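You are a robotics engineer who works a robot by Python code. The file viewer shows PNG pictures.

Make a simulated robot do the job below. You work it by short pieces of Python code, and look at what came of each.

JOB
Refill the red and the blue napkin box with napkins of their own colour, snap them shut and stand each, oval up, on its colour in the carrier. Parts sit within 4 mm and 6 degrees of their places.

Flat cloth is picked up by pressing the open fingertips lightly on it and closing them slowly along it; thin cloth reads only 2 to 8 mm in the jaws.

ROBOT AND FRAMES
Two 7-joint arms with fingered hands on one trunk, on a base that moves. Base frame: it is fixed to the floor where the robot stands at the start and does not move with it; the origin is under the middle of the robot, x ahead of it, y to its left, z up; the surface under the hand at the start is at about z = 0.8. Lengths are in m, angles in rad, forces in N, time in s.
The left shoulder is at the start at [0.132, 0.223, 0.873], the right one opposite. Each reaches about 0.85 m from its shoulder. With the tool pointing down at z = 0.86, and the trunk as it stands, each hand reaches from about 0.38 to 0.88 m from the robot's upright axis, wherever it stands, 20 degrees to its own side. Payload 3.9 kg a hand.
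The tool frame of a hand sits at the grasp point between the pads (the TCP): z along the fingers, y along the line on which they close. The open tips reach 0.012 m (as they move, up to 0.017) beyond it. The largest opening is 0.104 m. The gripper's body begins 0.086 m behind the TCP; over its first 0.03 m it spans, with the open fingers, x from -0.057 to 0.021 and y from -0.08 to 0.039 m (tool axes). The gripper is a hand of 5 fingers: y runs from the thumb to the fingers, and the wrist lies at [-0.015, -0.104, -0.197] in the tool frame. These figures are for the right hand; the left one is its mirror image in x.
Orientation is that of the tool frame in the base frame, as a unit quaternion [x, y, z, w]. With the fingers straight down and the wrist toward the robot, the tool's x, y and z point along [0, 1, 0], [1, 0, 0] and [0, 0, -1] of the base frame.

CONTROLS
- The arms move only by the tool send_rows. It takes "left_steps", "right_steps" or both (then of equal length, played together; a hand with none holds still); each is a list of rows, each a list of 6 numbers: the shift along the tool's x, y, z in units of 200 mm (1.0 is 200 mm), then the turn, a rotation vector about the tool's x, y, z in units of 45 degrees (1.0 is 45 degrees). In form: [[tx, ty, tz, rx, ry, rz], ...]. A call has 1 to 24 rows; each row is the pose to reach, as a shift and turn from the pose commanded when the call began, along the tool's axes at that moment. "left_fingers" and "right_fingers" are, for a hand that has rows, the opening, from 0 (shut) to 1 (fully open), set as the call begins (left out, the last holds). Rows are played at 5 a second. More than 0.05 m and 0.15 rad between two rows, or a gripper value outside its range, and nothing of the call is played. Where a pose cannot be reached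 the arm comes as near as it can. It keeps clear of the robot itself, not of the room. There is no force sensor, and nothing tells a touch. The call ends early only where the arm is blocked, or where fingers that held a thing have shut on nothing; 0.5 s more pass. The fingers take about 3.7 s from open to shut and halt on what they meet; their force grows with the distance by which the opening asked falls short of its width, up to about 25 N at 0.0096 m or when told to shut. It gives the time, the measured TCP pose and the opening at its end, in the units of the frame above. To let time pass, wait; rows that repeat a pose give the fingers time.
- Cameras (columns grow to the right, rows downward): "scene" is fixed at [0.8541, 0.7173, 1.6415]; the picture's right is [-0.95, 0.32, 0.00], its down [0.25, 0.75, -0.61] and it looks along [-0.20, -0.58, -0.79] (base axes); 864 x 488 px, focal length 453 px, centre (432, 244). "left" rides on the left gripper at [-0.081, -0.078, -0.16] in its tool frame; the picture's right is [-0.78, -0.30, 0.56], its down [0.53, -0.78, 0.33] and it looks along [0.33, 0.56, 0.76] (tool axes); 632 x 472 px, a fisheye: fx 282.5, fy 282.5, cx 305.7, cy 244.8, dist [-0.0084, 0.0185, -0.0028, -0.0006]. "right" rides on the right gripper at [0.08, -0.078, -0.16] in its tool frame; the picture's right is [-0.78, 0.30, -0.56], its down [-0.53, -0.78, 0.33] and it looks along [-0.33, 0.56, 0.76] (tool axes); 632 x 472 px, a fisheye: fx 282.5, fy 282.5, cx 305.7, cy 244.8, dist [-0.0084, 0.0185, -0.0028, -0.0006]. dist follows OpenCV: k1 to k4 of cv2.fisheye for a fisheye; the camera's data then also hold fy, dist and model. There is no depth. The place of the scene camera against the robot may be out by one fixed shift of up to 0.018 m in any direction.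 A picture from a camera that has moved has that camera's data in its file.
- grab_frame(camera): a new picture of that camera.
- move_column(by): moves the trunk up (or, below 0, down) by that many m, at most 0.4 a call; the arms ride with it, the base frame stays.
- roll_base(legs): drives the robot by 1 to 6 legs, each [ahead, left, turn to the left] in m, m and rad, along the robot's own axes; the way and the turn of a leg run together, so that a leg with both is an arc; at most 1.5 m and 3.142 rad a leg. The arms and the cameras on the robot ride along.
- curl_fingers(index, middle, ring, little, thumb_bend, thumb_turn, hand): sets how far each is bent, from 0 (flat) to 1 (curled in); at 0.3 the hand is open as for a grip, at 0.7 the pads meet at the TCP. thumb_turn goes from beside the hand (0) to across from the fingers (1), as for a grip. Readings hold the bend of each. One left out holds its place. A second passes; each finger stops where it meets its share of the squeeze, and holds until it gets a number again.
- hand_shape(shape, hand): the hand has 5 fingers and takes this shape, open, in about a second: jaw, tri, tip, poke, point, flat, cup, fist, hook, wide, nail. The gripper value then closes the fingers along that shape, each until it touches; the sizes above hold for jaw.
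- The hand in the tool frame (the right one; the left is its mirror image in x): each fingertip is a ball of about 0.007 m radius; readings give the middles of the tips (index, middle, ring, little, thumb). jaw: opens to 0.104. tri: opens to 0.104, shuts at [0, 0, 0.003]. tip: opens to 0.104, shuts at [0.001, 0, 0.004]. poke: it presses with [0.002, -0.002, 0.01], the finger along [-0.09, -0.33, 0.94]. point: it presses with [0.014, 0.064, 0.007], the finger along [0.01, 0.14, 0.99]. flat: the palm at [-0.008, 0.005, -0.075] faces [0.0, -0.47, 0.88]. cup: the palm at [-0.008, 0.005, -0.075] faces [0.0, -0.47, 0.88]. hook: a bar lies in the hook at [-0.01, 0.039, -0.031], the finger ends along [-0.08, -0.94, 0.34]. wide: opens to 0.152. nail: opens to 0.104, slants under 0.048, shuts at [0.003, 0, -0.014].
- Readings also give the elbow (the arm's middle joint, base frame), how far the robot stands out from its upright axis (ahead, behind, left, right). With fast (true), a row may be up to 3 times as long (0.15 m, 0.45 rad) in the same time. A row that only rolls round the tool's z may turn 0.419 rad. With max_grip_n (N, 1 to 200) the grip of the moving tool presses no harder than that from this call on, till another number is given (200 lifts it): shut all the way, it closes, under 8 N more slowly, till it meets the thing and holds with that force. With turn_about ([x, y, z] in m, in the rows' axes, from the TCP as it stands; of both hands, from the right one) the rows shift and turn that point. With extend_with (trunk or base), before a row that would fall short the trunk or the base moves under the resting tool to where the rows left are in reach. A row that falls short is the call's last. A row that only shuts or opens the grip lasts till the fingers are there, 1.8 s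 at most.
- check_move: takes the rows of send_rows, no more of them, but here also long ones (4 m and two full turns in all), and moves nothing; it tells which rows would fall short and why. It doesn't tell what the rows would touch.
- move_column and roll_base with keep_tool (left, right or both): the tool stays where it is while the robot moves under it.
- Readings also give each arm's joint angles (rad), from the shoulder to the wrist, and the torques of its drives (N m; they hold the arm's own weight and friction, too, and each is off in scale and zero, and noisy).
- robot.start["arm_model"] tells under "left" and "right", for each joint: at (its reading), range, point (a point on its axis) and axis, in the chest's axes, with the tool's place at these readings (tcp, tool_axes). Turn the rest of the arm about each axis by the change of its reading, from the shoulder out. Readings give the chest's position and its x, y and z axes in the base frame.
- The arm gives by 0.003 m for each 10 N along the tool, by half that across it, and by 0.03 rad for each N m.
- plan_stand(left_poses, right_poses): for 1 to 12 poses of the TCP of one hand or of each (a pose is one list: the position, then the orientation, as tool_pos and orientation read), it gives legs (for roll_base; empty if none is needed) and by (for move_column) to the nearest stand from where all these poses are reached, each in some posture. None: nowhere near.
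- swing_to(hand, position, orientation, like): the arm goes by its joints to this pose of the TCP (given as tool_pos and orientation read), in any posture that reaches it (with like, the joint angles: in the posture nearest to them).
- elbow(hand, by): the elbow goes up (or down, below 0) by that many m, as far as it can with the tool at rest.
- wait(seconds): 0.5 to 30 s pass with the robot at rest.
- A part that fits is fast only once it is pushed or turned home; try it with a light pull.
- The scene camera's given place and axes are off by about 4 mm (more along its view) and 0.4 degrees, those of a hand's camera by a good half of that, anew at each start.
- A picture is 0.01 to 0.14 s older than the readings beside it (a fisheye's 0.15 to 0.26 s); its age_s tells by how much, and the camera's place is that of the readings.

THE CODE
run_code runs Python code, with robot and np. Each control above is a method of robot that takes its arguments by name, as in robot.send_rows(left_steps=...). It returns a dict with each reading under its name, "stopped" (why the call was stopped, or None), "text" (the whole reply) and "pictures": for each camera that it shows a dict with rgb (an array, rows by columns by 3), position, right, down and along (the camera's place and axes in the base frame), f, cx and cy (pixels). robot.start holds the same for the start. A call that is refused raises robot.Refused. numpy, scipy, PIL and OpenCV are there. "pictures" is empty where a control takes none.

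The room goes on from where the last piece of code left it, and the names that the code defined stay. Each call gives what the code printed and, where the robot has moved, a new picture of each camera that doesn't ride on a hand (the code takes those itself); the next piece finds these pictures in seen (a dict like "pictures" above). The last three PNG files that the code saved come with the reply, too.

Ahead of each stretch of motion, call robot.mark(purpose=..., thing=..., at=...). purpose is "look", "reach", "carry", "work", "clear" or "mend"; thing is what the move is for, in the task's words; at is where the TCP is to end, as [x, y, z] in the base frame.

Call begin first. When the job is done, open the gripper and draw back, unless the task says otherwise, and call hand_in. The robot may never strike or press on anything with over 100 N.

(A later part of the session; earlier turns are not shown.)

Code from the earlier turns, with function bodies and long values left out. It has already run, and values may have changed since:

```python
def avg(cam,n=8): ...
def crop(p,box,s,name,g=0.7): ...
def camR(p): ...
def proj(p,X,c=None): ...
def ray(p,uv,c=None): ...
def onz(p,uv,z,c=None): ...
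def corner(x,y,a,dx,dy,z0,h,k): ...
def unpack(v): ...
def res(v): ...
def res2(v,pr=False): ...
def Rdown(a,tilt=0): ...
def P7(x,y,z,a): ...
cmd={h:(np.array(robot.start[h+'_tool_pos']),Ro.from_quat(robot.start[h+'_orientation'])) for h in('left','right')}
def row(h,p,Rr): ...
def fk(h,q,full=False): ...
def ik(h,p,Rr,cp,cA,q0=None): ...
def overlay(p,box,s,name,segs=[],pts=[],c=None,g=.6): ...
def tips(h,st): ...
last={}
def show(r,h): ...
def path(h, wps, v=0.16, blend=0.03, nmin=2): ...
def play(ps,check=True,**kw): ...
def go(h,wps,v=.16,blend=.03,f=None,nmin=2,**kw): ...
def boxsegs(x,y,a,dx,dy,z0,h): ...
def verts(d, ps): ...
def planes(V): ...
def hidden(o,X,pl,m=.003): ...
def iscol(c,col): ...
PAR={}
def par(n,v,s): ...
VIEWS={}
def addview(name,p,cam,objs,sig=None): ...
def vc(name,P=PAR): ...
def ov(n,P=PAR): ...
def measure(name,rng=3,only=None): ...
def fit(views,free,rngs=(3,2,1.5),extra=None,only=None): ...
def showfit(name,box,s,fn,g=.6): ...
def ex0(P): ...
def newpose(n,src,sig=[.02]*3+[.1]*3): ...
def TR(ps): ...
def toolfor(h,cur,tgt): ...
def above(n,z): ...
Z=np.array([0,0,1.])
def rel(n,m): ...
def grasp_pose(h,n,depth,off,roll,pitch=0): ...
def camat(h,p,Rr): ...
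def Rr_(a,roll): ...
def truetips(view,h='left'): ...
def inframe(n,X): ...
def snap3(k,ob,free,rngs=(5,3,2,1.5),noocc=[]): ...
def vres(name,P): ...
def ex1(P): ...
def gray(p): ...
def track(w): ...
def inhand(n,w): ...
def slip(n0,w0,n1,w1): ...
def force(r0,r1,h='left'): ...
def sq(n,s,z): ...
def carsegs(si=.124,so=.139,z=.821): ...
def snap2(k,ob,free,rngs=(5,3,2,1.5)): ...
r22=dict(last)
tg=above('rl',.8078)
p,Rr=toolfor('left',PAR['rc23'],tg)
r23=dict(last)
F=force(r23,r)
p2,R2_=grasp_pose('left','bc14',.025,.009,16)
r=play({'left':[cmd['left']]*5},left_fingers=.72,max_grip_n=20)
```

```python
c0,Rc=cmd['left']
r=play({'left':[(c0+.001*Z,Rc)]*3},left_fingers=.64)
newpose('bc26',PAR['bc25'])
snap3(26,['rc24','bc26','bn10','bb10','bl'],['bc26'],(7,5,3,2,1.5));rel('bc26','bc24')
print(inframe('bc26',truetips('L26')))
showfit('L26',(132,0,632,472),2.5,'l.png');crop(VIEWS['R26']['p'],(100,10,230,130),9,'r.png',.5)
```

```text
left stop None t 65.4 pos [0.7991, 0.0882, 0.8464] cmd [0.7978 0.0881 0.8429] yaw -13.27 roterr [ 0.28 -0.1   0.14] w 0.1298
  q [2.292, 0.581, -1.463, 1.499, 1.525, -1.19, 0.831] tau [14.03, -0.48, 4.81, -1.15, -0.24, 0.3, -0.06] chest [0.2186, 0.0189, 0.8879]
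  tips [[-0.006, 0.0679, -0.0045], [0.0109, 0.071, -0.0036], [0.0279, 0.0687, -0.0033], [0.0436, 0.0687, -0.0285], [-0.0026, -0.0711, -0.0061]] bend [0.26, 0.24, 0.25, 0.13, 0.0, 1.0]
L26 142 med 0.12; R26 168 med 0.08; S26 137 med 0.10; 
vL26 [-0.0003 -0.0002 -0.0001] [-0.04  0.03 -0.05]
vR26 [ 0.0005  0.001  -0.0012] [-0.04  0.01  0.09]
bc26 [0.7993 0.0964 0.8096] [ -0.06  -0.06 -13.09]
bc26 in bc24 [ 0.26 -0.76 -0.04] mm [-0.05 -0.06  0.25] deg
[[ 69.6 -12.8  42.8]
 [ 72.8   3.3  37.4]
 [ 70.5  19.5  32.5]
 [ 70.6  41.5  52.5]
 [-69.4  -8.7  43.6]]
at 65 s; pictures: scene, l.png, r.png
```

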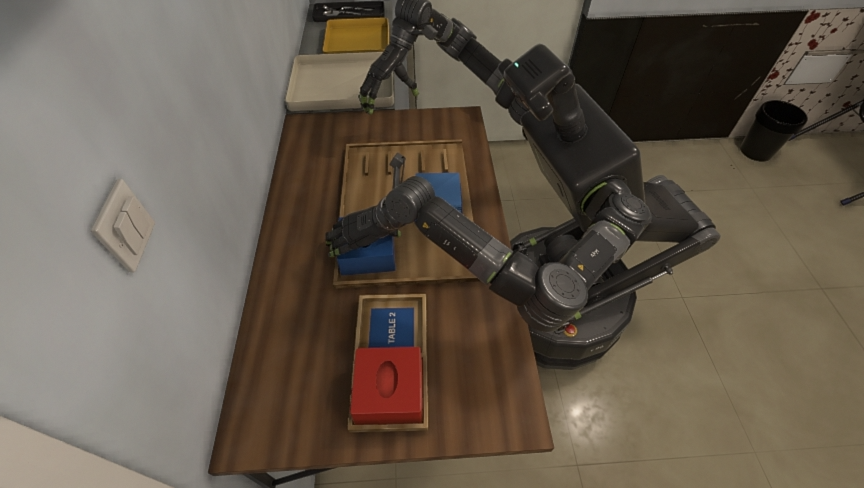

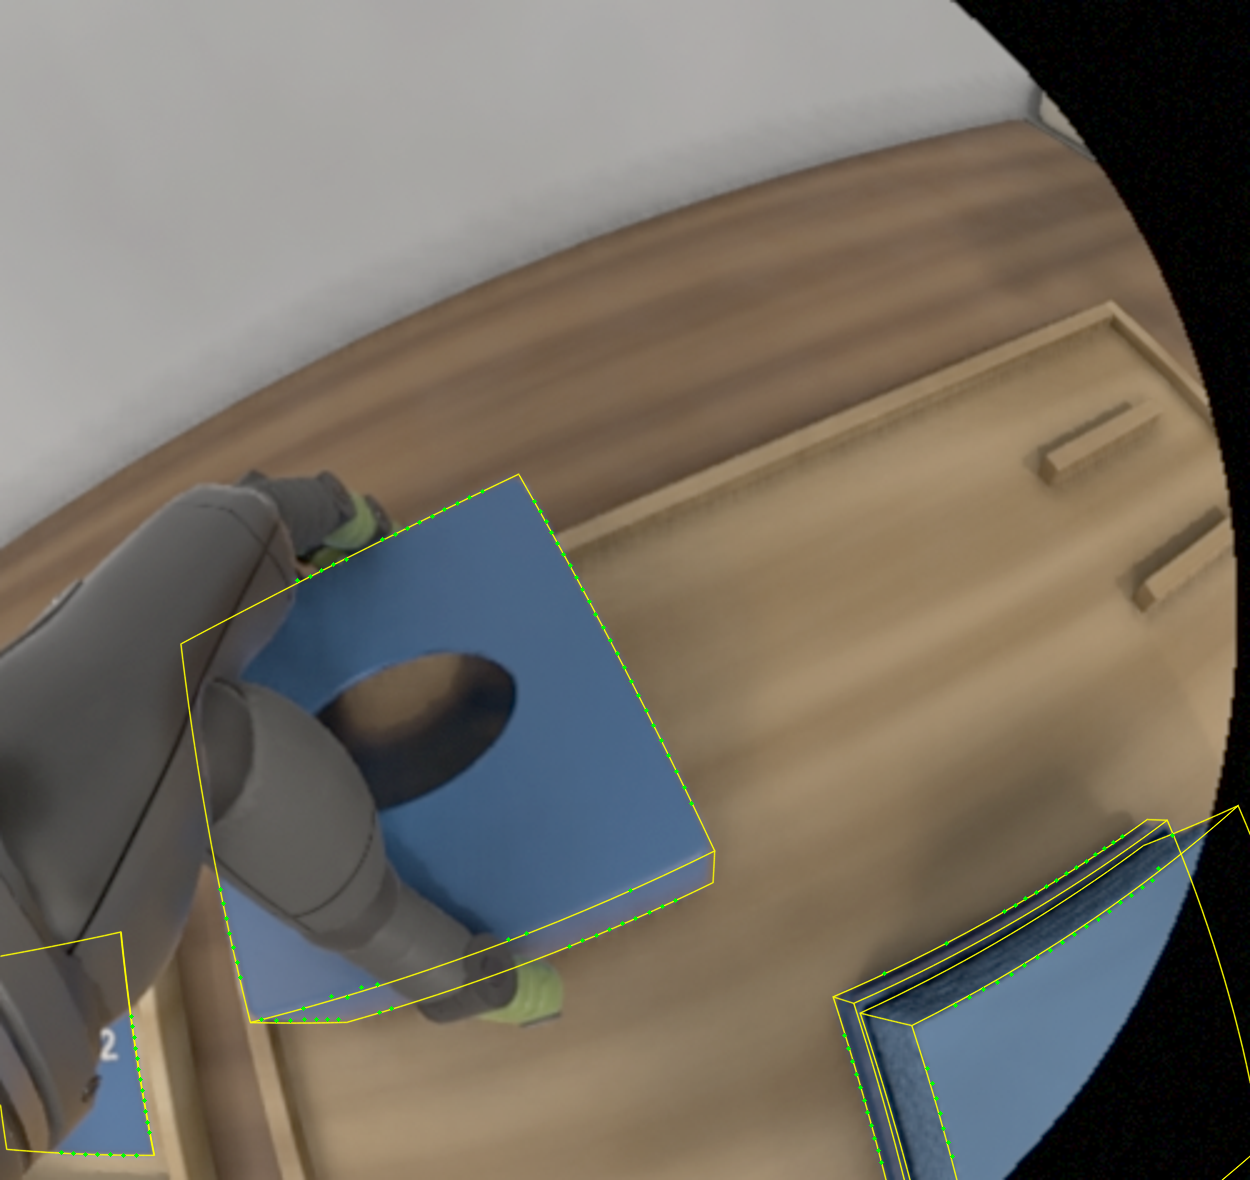

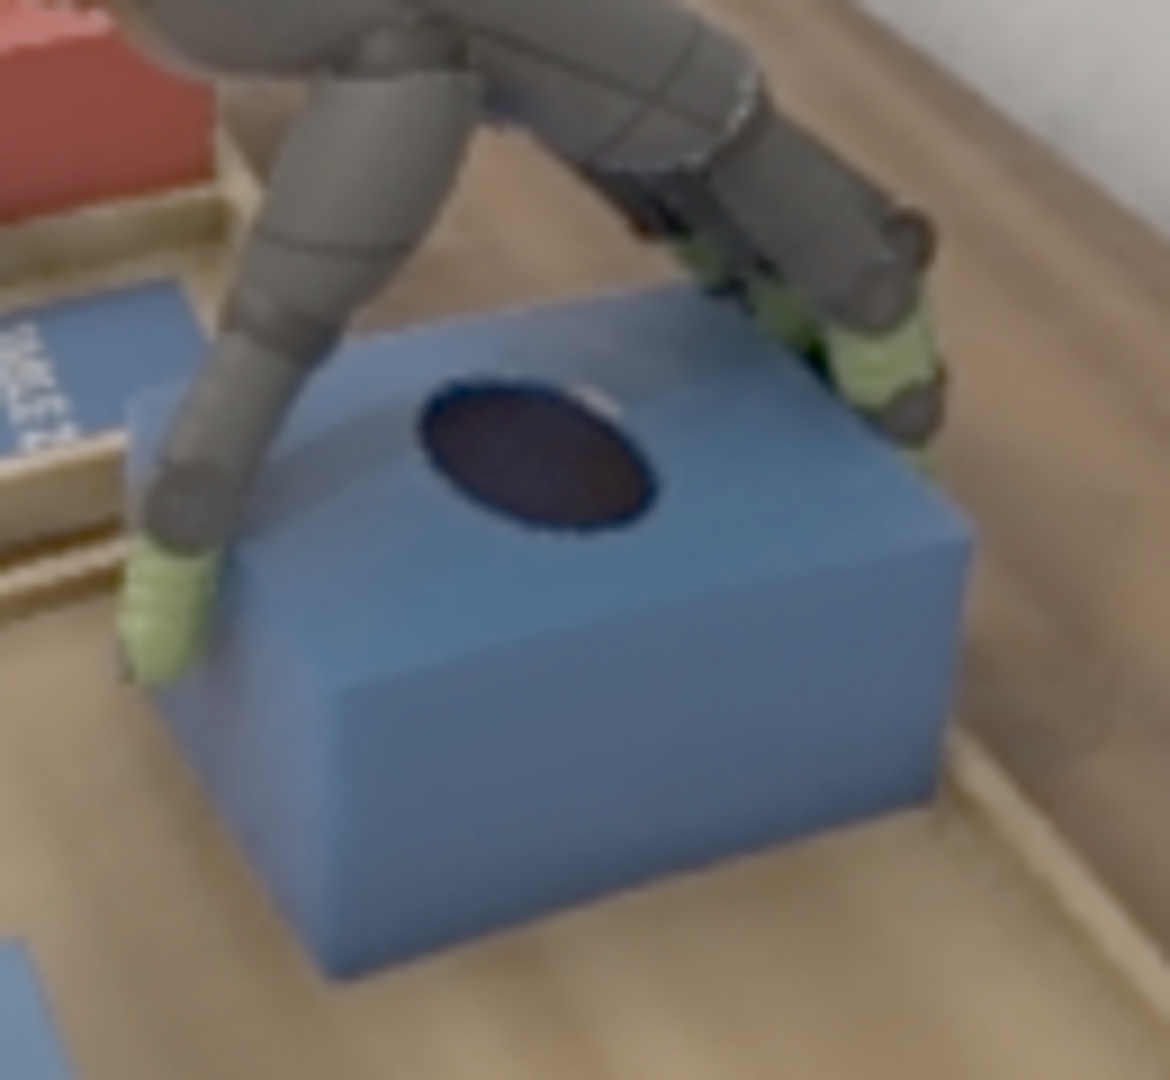

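```python
tg=above('bb10',.875);p,Rr=toolfor('left',PAR['bc26'],tg)
robot.mark(purpose='carry',thing='blue box cover',at=[float(x) for x in p-.06*Z])
c0,Rc=cmd['left']
r=go('left',[(c0+.025*Z+[-.004,0,0],Rc)],v=.05,f=.735)
q=PAR['bc26'].copy();q[:3]+=[-.004,0,.022];newpose('bc27',q,[.02]*3+[.2]*3)
snap3(27,['rc24','bc27','bn10','bb10','bl'],['bc27'],(8,6,4,3,2,1.5));rel('bc27','bc26');slip('bc26','L26','bc27','L27')
print(inframe('bc27',truetips('L27')))
showfit('L27',(132,0,632,472),2.5,'l.png');showfit('R27',(70,0,250,150),7,'r.png')
```

```text
left stop None t 66.7 pos [0.794, 0.0865, 0.8676] cmd [0.7938 0.0881 0.8679] yaw -13.40 roterr [0.15 0.23 0.01] w 0.1155
  q [2.344, 0.572, -1.464, 1.478, 1.569, -1.22, 0.826] tau [16.79, -1.0, 6.74, -1.67, -0.34, 0.76, -0.04] chest [0.2195, 0.0182, 0.8879]
  tips [[-0.0056, 0.0622, 0.001], [0.0108, 0.0628, 0.0005], [0.0276, 0.0654, -0.0028], [0.0426, 0.0677, -0.0285], [0.0002, -0.0658, -0.0016]] bend [0.29, 0.28, 0.27, 0.14, 0.09, 0.98]
L27 168 med 0.08; R27 175 med 0.10; S27 136 med 0.12; 
vL27 [ 0.0001 -0.0001 -0.0004] [0.03 0.07 0.01]
vR27 [ 0.0004  0.0014 -0.0011] [-0.04  0.    0.08]
bc27 [0.7938 0.0939 0.8129] [ -3.09   0.03 -13.87]
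bc27 in bc26 [-4.84 -3.7   3.27] mm [-3.04  0.09 -0.78] deg
slip bc26 bc27 [ -0.65  -2.   -19.17] [-2.82 -0.12 -0.83]
[[ 64.  -15.8  54.6]
 [ 64.5   0.3  51.4]
 [ 67.   17.5  50.9]
 [ 69.2  37.8  72.6]
 [-64.  -10.5  56.3]]
at 67 s; pictures: scene, l.png, r.png
```

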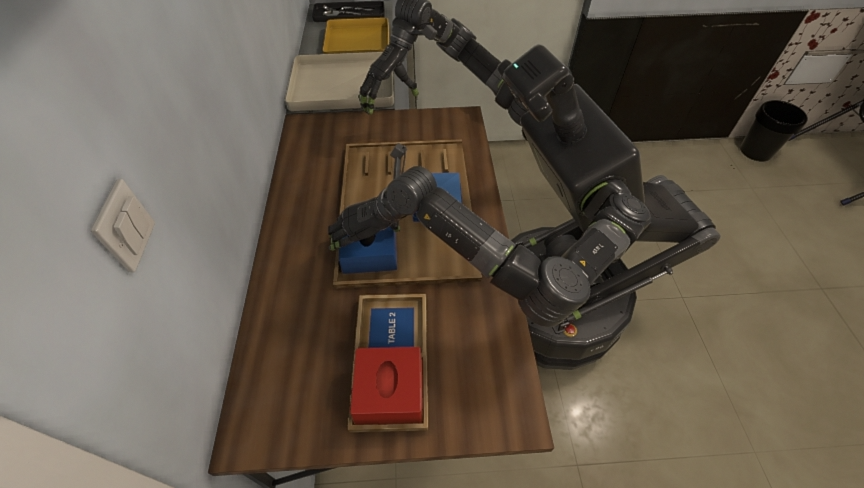

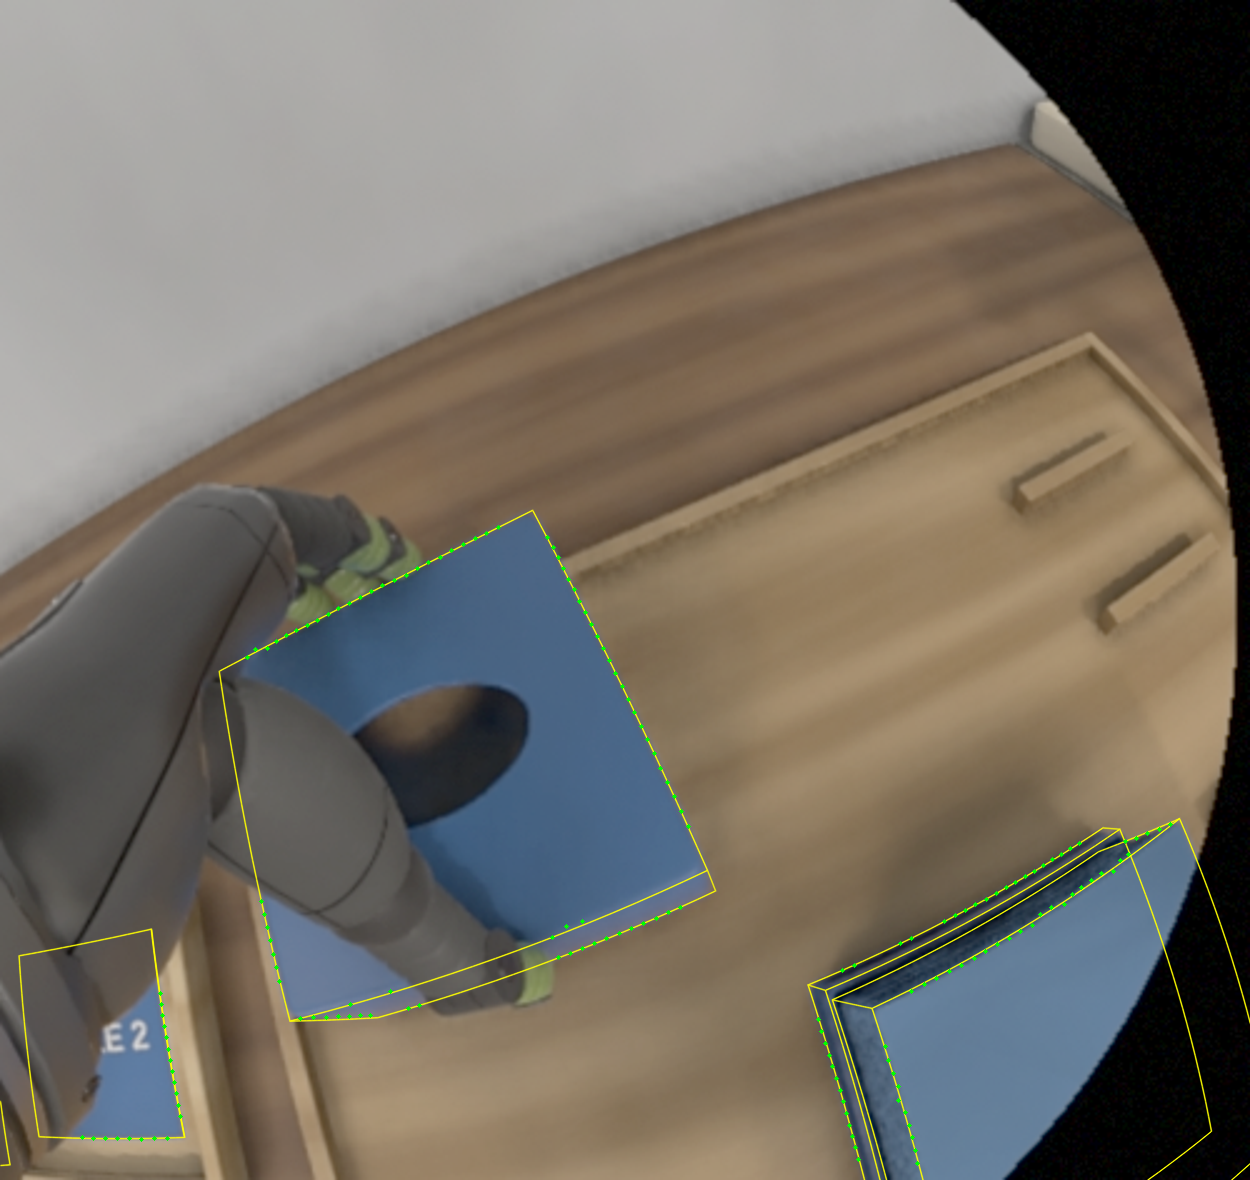

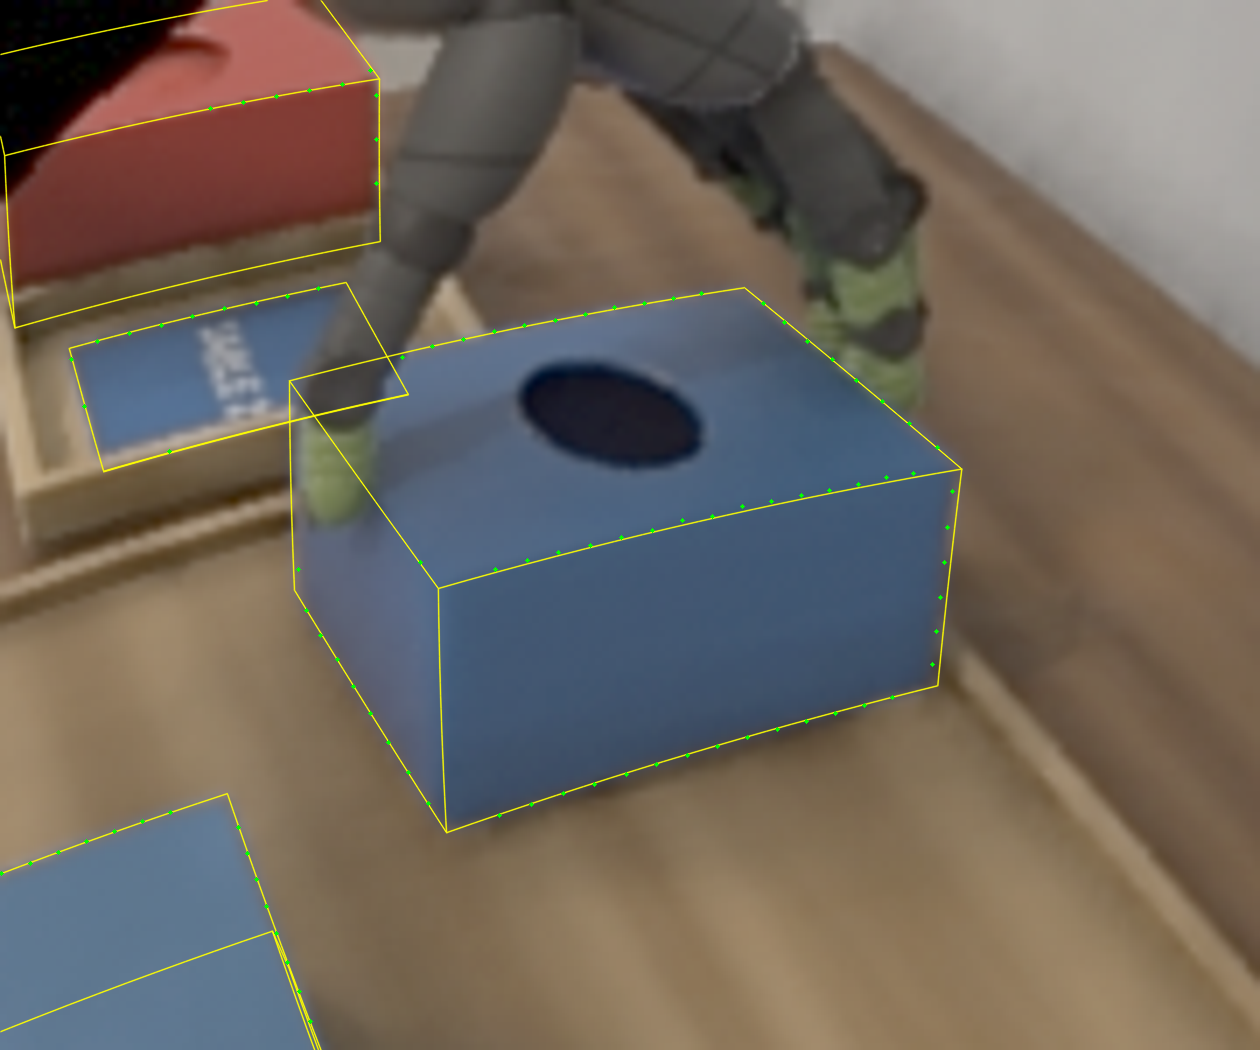

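```python
q=PAR['bc27'].copy();q[:2]+=.0005*np.array([-np.sin(q[5]),np.cos(q[5])]);q[2]=.8096;q[3:5]=0;par('bcT',q,1)
a=q[5];ex=np.array([np.cos(a),np.sin(a),0])
p,Rr=grasp_pose('left','bcT',.019,.009,14);p=p-.005*ex
robot.mark(purpose='mend',thing='blue box cover',at=[float(x) for x in p])
c0,Rc=cmd['left']
r=play({'left':[(c0-.003*Z,Rc)]*3},left_fingers=.88)
r=go('left',[(p,Rr)],v=.05)
newpose('bc28',q)
snap3(28,['rc24','bc28','bn10','bb10','bl'],['bc28'],(8,6,4,3,2,1.5));rel('bc28','bcT')
print(inframe('bc28',truetips('L28')));slip('rc14','L14','bc28','L28')
showfit('L28',(132,0,632,472),2.5,'l.png');showfit('R28',(70,0,250,150),7,'r.png')
```

```text
left stop None t 67.9 pos [0.7942, 0.0874, 0.8661] cmd [0.7938 0.0881 0.8649] yaw -13.40 roterr [0.15 0.23 0.01] w 0.1377
  q [2.34, 0.574, -1.466, 1.48, 1.567, -1.218, 0.826] tau [15.91, -0.32, 6.49, -1.28, -0.4, 0.8, -0.01] chest [0.2194, 0.0182, 0.8878]
  tips [[-0.0053, 0.0736, -0.0058], [0.0111, 0.0735, -0.0046], [0.0283, 0.0742, -0.0094], [0.0437, 0.0749, -0.0335], [0.0022, -0.0778, -0.0097]] bend [0.21, 0.22, 0.21, 0.05, 0.0, 1.0]
left stop None t 69.2 pos [0.7861, 0.0863, 0.8623] cmd [0.7879 0.0866 0.8479] yaw -14.17 roterr [ 0.07  1.95 -0.29] w 0.1352
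  q [2.337, 0.565, -1.468, 1.48, 1.574, -1.246, 0.81] tau [6.35, -3.05, -1.04, 0.84, -0.42, -0.41, -0.58] chest [0.2175, 0.0181, 0.887]
  tips [[-0.0062, 0.0737, -0.0069], [0.0107, 0.0742, -0.0052], [0.0284, 0.0751, -0.0089], [0.0428, 0.0705, -0.0285], [-0.0018, -0.0766, -0.0076]] bend [0.22, 0.22, 0.2, 0.12, 0.0, 1.0]
L28 121 med 0.11; R28 151 med 0.08; S28 120 med 0.10; 
vL28 [ 0.0009 -0.0012 -0.0006] [ 0.03  0.06 -0.07]
vR28 [ 0.0003 -0.001  -0.001 ] [ 0.05 -0.04  0.06]
bc28 [0.7843 0.0955 0.8149] [ -0.41  -4.5  -15.49]
bc28 in bcT [-9.53 -1.23  5.3 ] mm [-0.41 -4.5  -1.62] deg
[[ 82.6 -12.9  47.5]
 [ 82.    3.1  41.7]
 [ 82.4  21.2  40.9]
 [ 79.1  39.8  56.9]
 [-66.9 -12.1  63.8]]
slip rc14 bc28 [-8.54 -1.96 -7.5 ] [ 0.22 -6.39 -0.99]
at 69 s; pictures: scene, l.png, r.png
```

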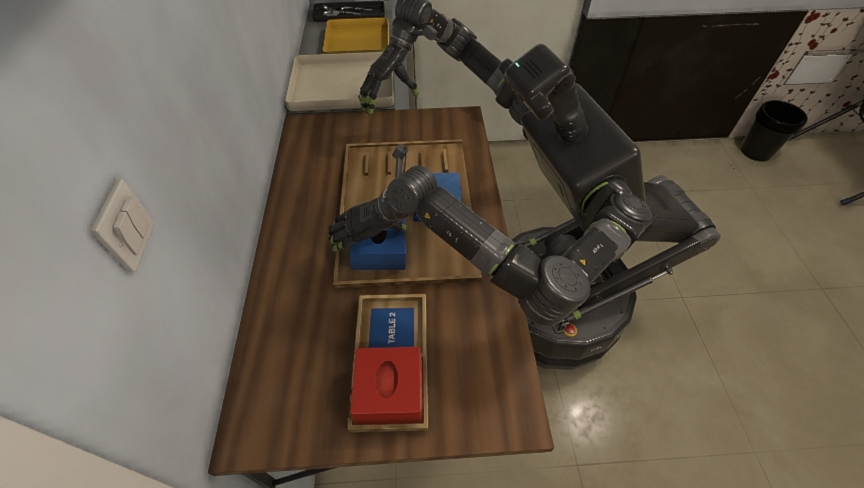

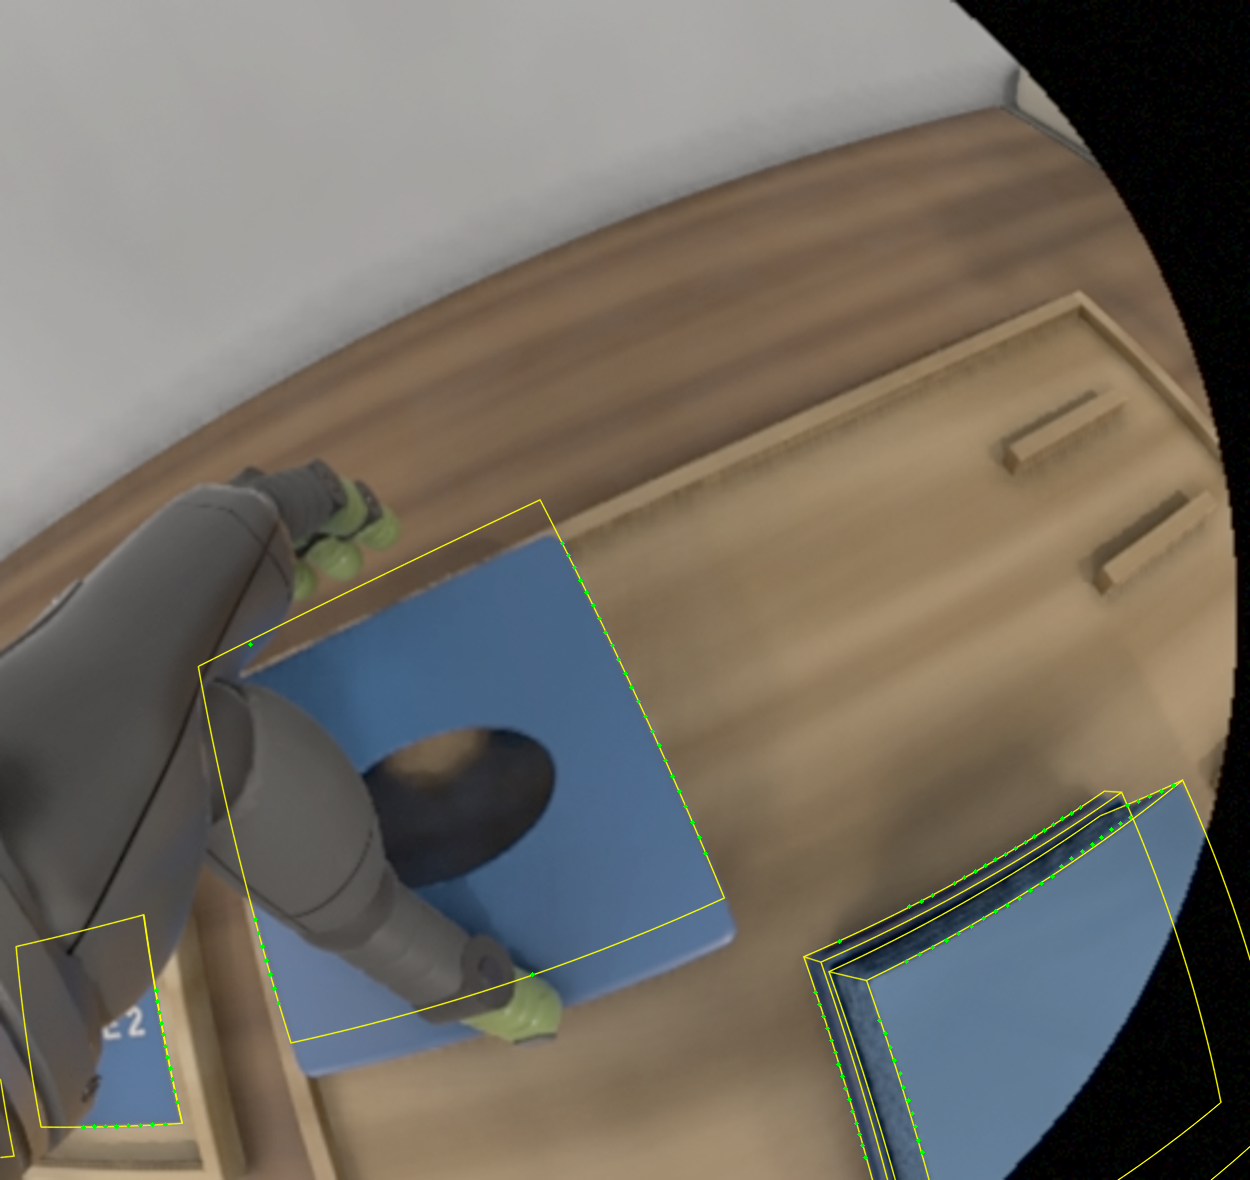

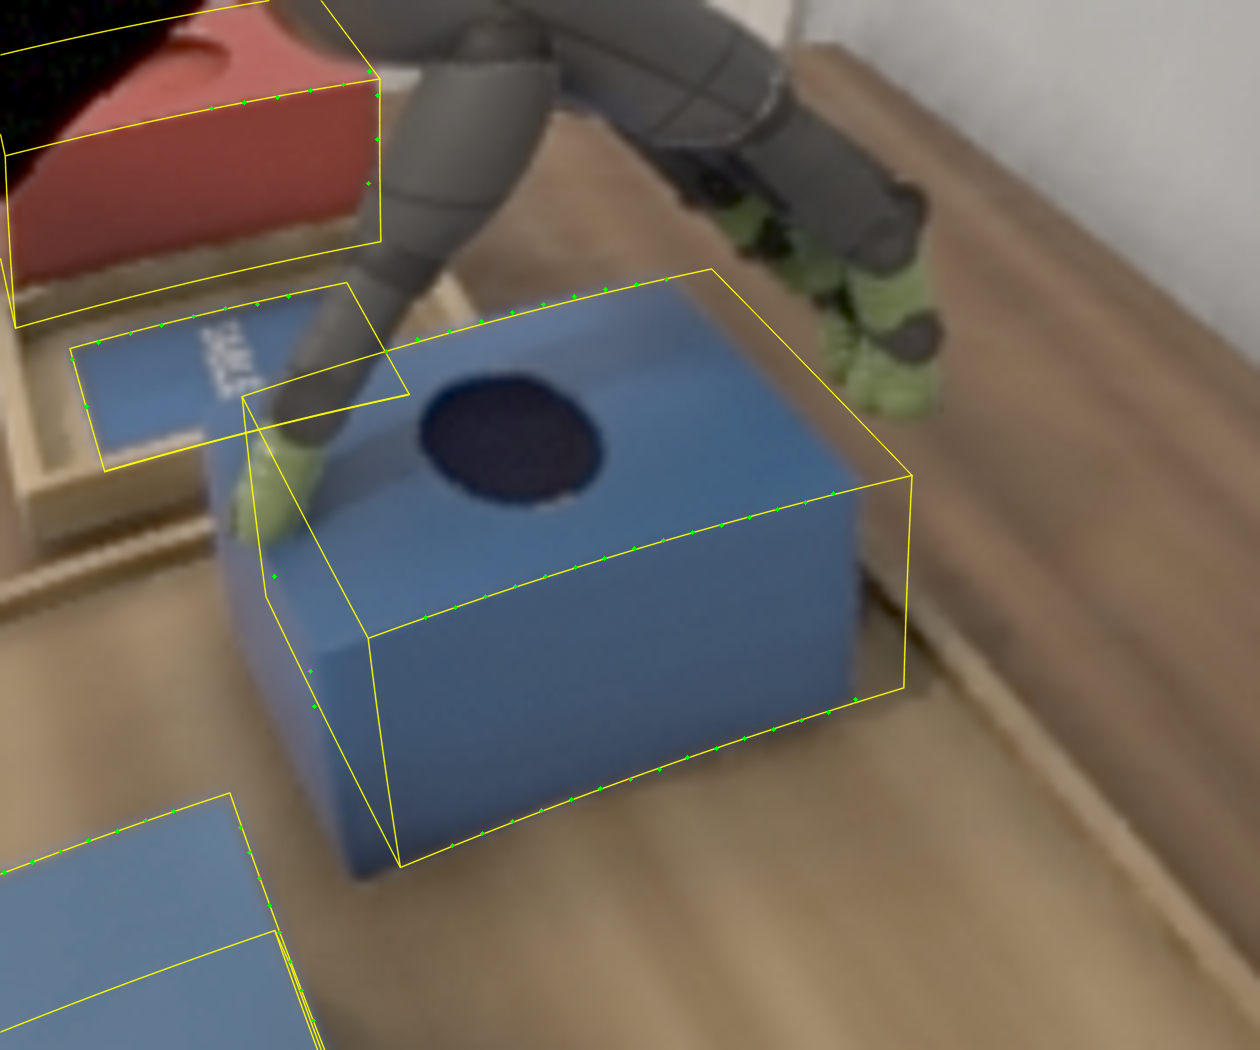

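```python
q=PAR['bc28'].copy();q[:3]-=.011*ex;newpose('bc28',q)
fit(['L28','R28','S28'],['vL28','vR28','bc28'],rngs=(6,4,3,2,1.5));rel('bc28','bcT');print(inframe('bc28',truetips('L28')))
c0,Rc=cmd['left'];c1=c0.copy();c1[2]=.874
robot.mark(purpose='mend',thing='blue box cover',at=[float(x) for x in c1])
r=go('left',[(c1,Rc)],v=.05,f=.92)
q=PAR['bc28'].copy();q[2]=.8096;q[3:5]=0;newpose('bc29',q)
snap3(29,['rc24','bc29','bn10','bb10','bl'],['bc29'],(8,6,4,3,2,1.5));rel('bc29','bcT')
print(inframe('bc29',truetips('L29')));slip('rc14','L14','bc29','L29')
showfit('L29',(132,0,632,472),2.5,'l.png');showfit('R29',(70,0,250,150),7,'r.png')
```

```text
L28 164 med 0.10; R28 173 med 0.08; S28 135 med 0.11; 
vL28 [ 0.0007 -0.0011 -0.0008] [ 0.07  0.07 -0.09]
vR28 [ 0.0003 -0.0011 -0.0009] [ 0.03 -0.06  0.08]
bc28 [0.774  0.0985 0.814 ] [ -0.26  -4.22 -15.5 ]
bc28 in bcT [-20.35  -0.77   4.36] mm [-0.26 -4.22 -1.63] deg
[[ 93.2 -12.9  48.3]
 [ 92.7   3.1  42.5]
 [ 93.1  21.2  41.7]
 [ 89.7  39.9  57.5]
 [-56.4 -12.1  63.8]]
left stop None t 70.8 pos [0.787, 0.0851, 0.8743] cmd [0.7879 0.0866 0.874 ] yaw -13.85 roterr [0.1  0.09 0.02] w 0.1415
  q [2.358, 0.564, -1.454, 1.494, 1.553, -1.255, 0.831] tau [15.5, -0.22, 6.23, -1.48, -0.38, 0.77, -0.04] chest [0.2203, 0.0194, 0.8882]
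  tips [[-0.0057, 0.0778, -0.0087], [0.0104, 0.0776, -0.0087], [0.0283, 0.0784, -0.0109], [0.0443, 0.073, -0.0328], [-0.0005, -0.077, -0.009]] bend [0.19, 0.2, 0.18, 0.06, 0.0, 1.0]
L29 170 med 0.10; R29 176 med 0.08; S29 138 med 0.12; 
vL29 [0.0004 0.0006 0.0006] [-0.01  0.06 -0.07]
vR29 [ 0.     -0.0001 -0.0009] [-0.04  0.04  0.1 ]
bc29 [0.7692 0.0996 0.8098] [ -0.19  -0.15 -16.24]
bc29 in bcT [-25.21  -0.86   0.25] mm [-0.19 -0.15 -2.37] deg
[[ 98.9  -9.5  72.8]
 [ 98.    6.1  68.9]
 [ 98.   24.   66.8]
 [ 91.8  44.6  84.3]
 [-56.  -11.   72.6]]
slip rc14 bc29 [-26.56  -0.56 -26.43] [ 0.01 -0.24 -2.12]
at 71 s; pictures: scene, l.png, r.png
```

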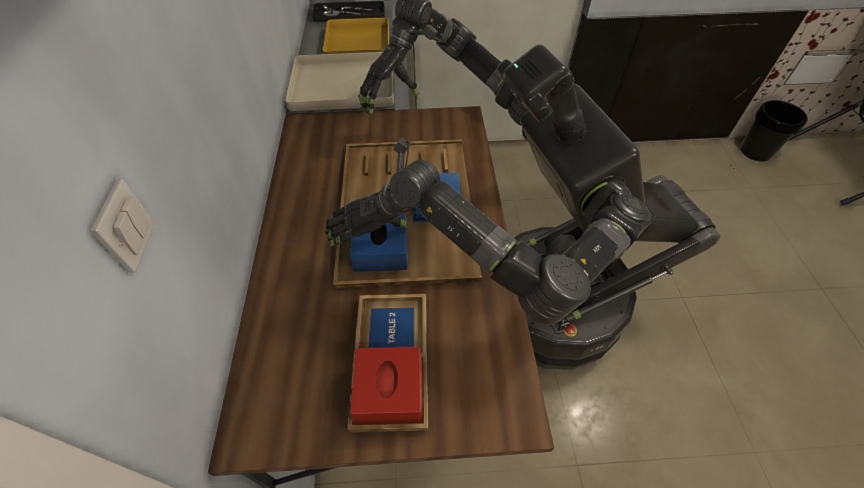

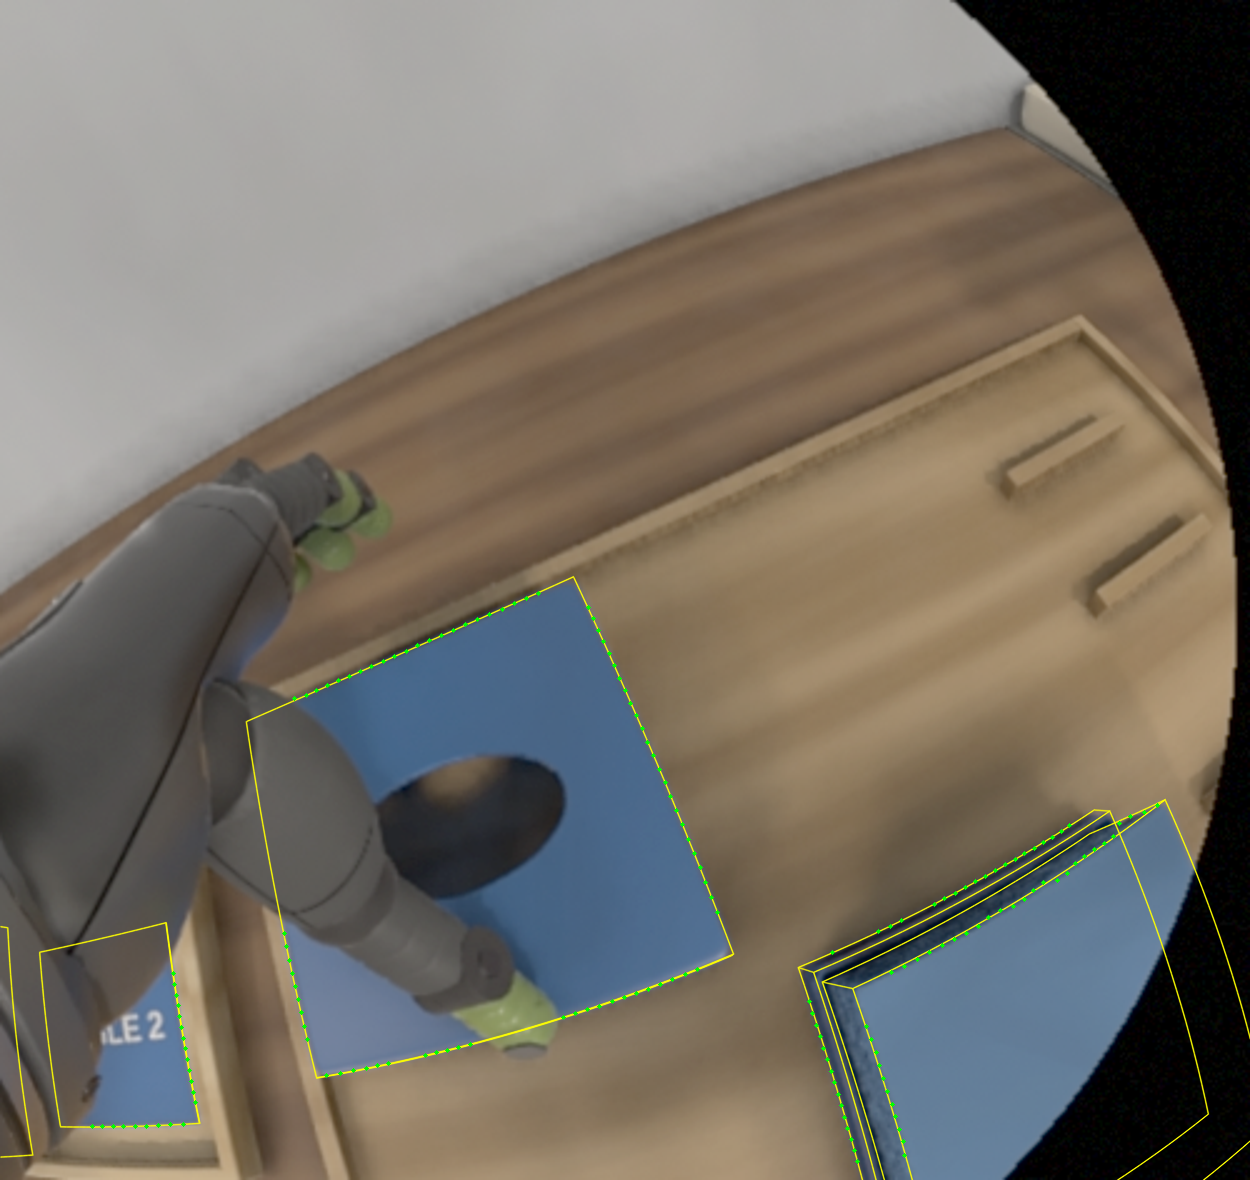

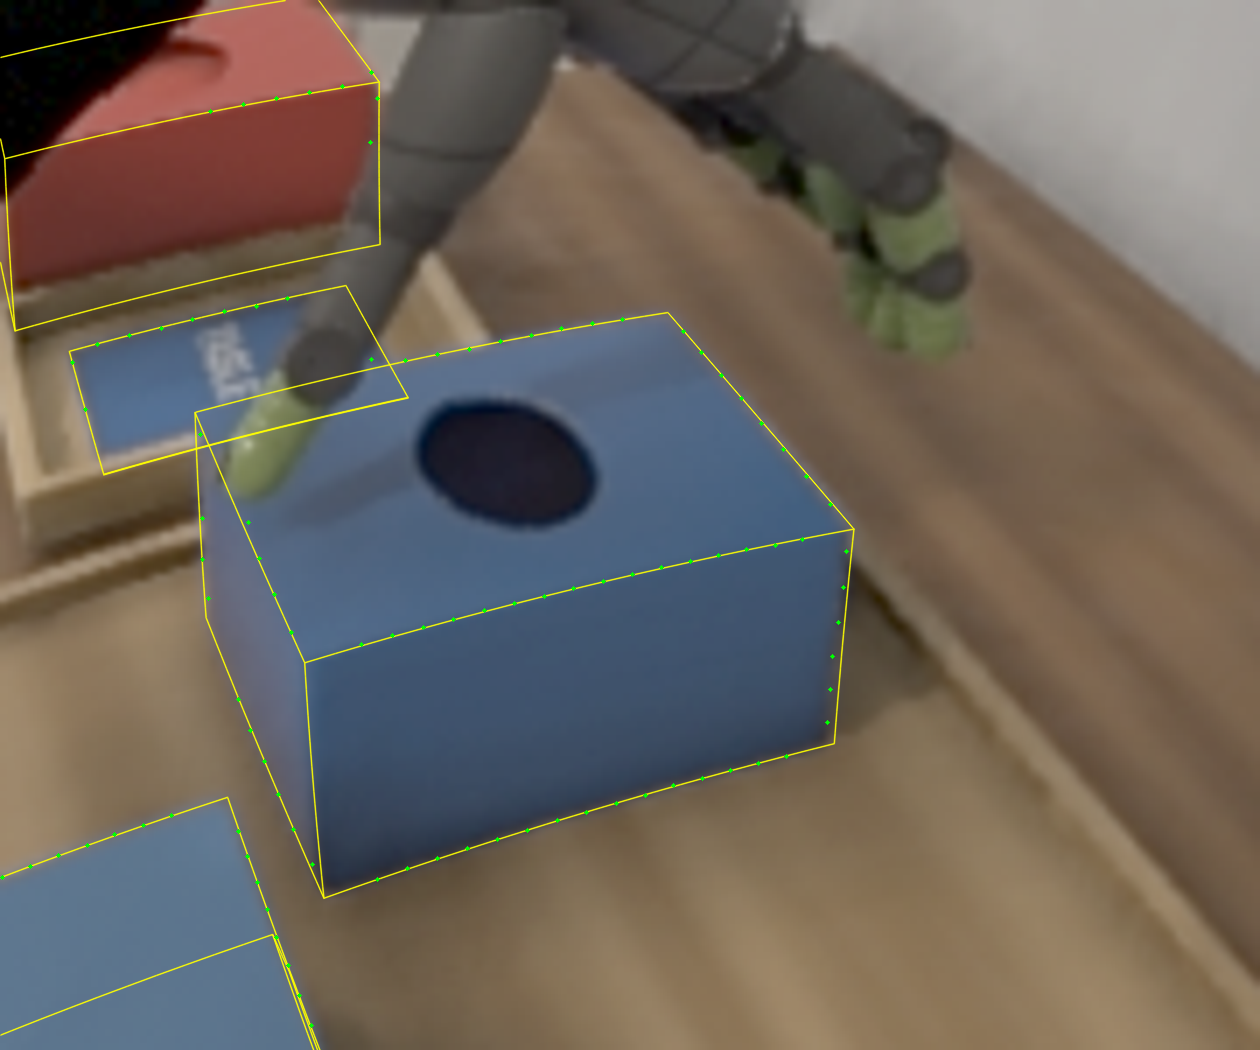

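```python
PAR['bc29'][3:5]=0;a=PAR['bc29'][5];ex=np.array([np.cos(a),np.sin(a),0])
p,Rr=grasp_pose('left','bc29',.020,.009,14);p=p-.0065*ex
robot.mark(purpose='mend',thing='blue box cover',at=[float(x) for x in p])
r=go('left',[([p[0],p[1],.876],Rr),(p,Rr)],v=.06,blend=.006)
newpose('bc30',PAR['bc29'])
snap3(30,['rc24','bc30','bn10','bb10','bl'],['bc30'],(8,6,4,3,2,1.5));rel('bc30','bc29')
print(inframe('bc30',truetips('L30')));slip('rc14','L14','bc30','L30')
showfit('L30',(132,0,632,472),2.5,'l.png');showfit('R30',(70,0,250,150),7,'r.png')
```

```text
left stop None t 72.6 pos [0.7607, 0.0936, 0.8463] cmd [0.7614 0.0925 0.8472] yaw -16.23 roterr [0.23 0.1  0.01] w 0.1416
  q [2.325, 0.649, -1.471, 1.649, 1.536, -1.211, 0.862] tau [15.0, -0.41, 6.55, -1.6, -0.42, 0.74, -0.02] chest [0.2191, 0.0178, 0.8877]
  tips [[-0.0057, 0.0778, -0.0087], [0.0104, 0.0776, -0.0087], [0.0283, 0.0784, -0.0109], [0.0443, 0.073, -0.0328], [-0.0005, -0.077, -0.009]] bend [0.19, 0.2, 0.18, 0.06, 0.0, 1.0]
L30 178 med 0.10; R30 161 med 0.07; S30 131 med 0.11; 
vL30 [-0.0003 -0.0023 -0.0014] [-0.    0.03 -0.04]
vR30 [ 0.     -0.0003 -0.0006] [-0.08  0.03  0.09]
bc30 [0.7693 0.0998 0.8097] [ -0.08  -0.02 -16.22]
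bc30 in bc29 [-0.02  0.23 -0.19] mm [-0.08 -0.02  0.03] deg
[[ 72.4 -13.   48.5]
 [ 72.2   2.6  44.6]
 [ 73.   20.6  42.5]
 [ 67.7  41.3  60. ]
 [-82.4  -7.9  48. ]]
slip rc14 bc30 [-0.41 -0.53 -1.53] [-0.01 -0.05  0.3 ]
at 73 s; pictures: scene, l.png, r.png
```

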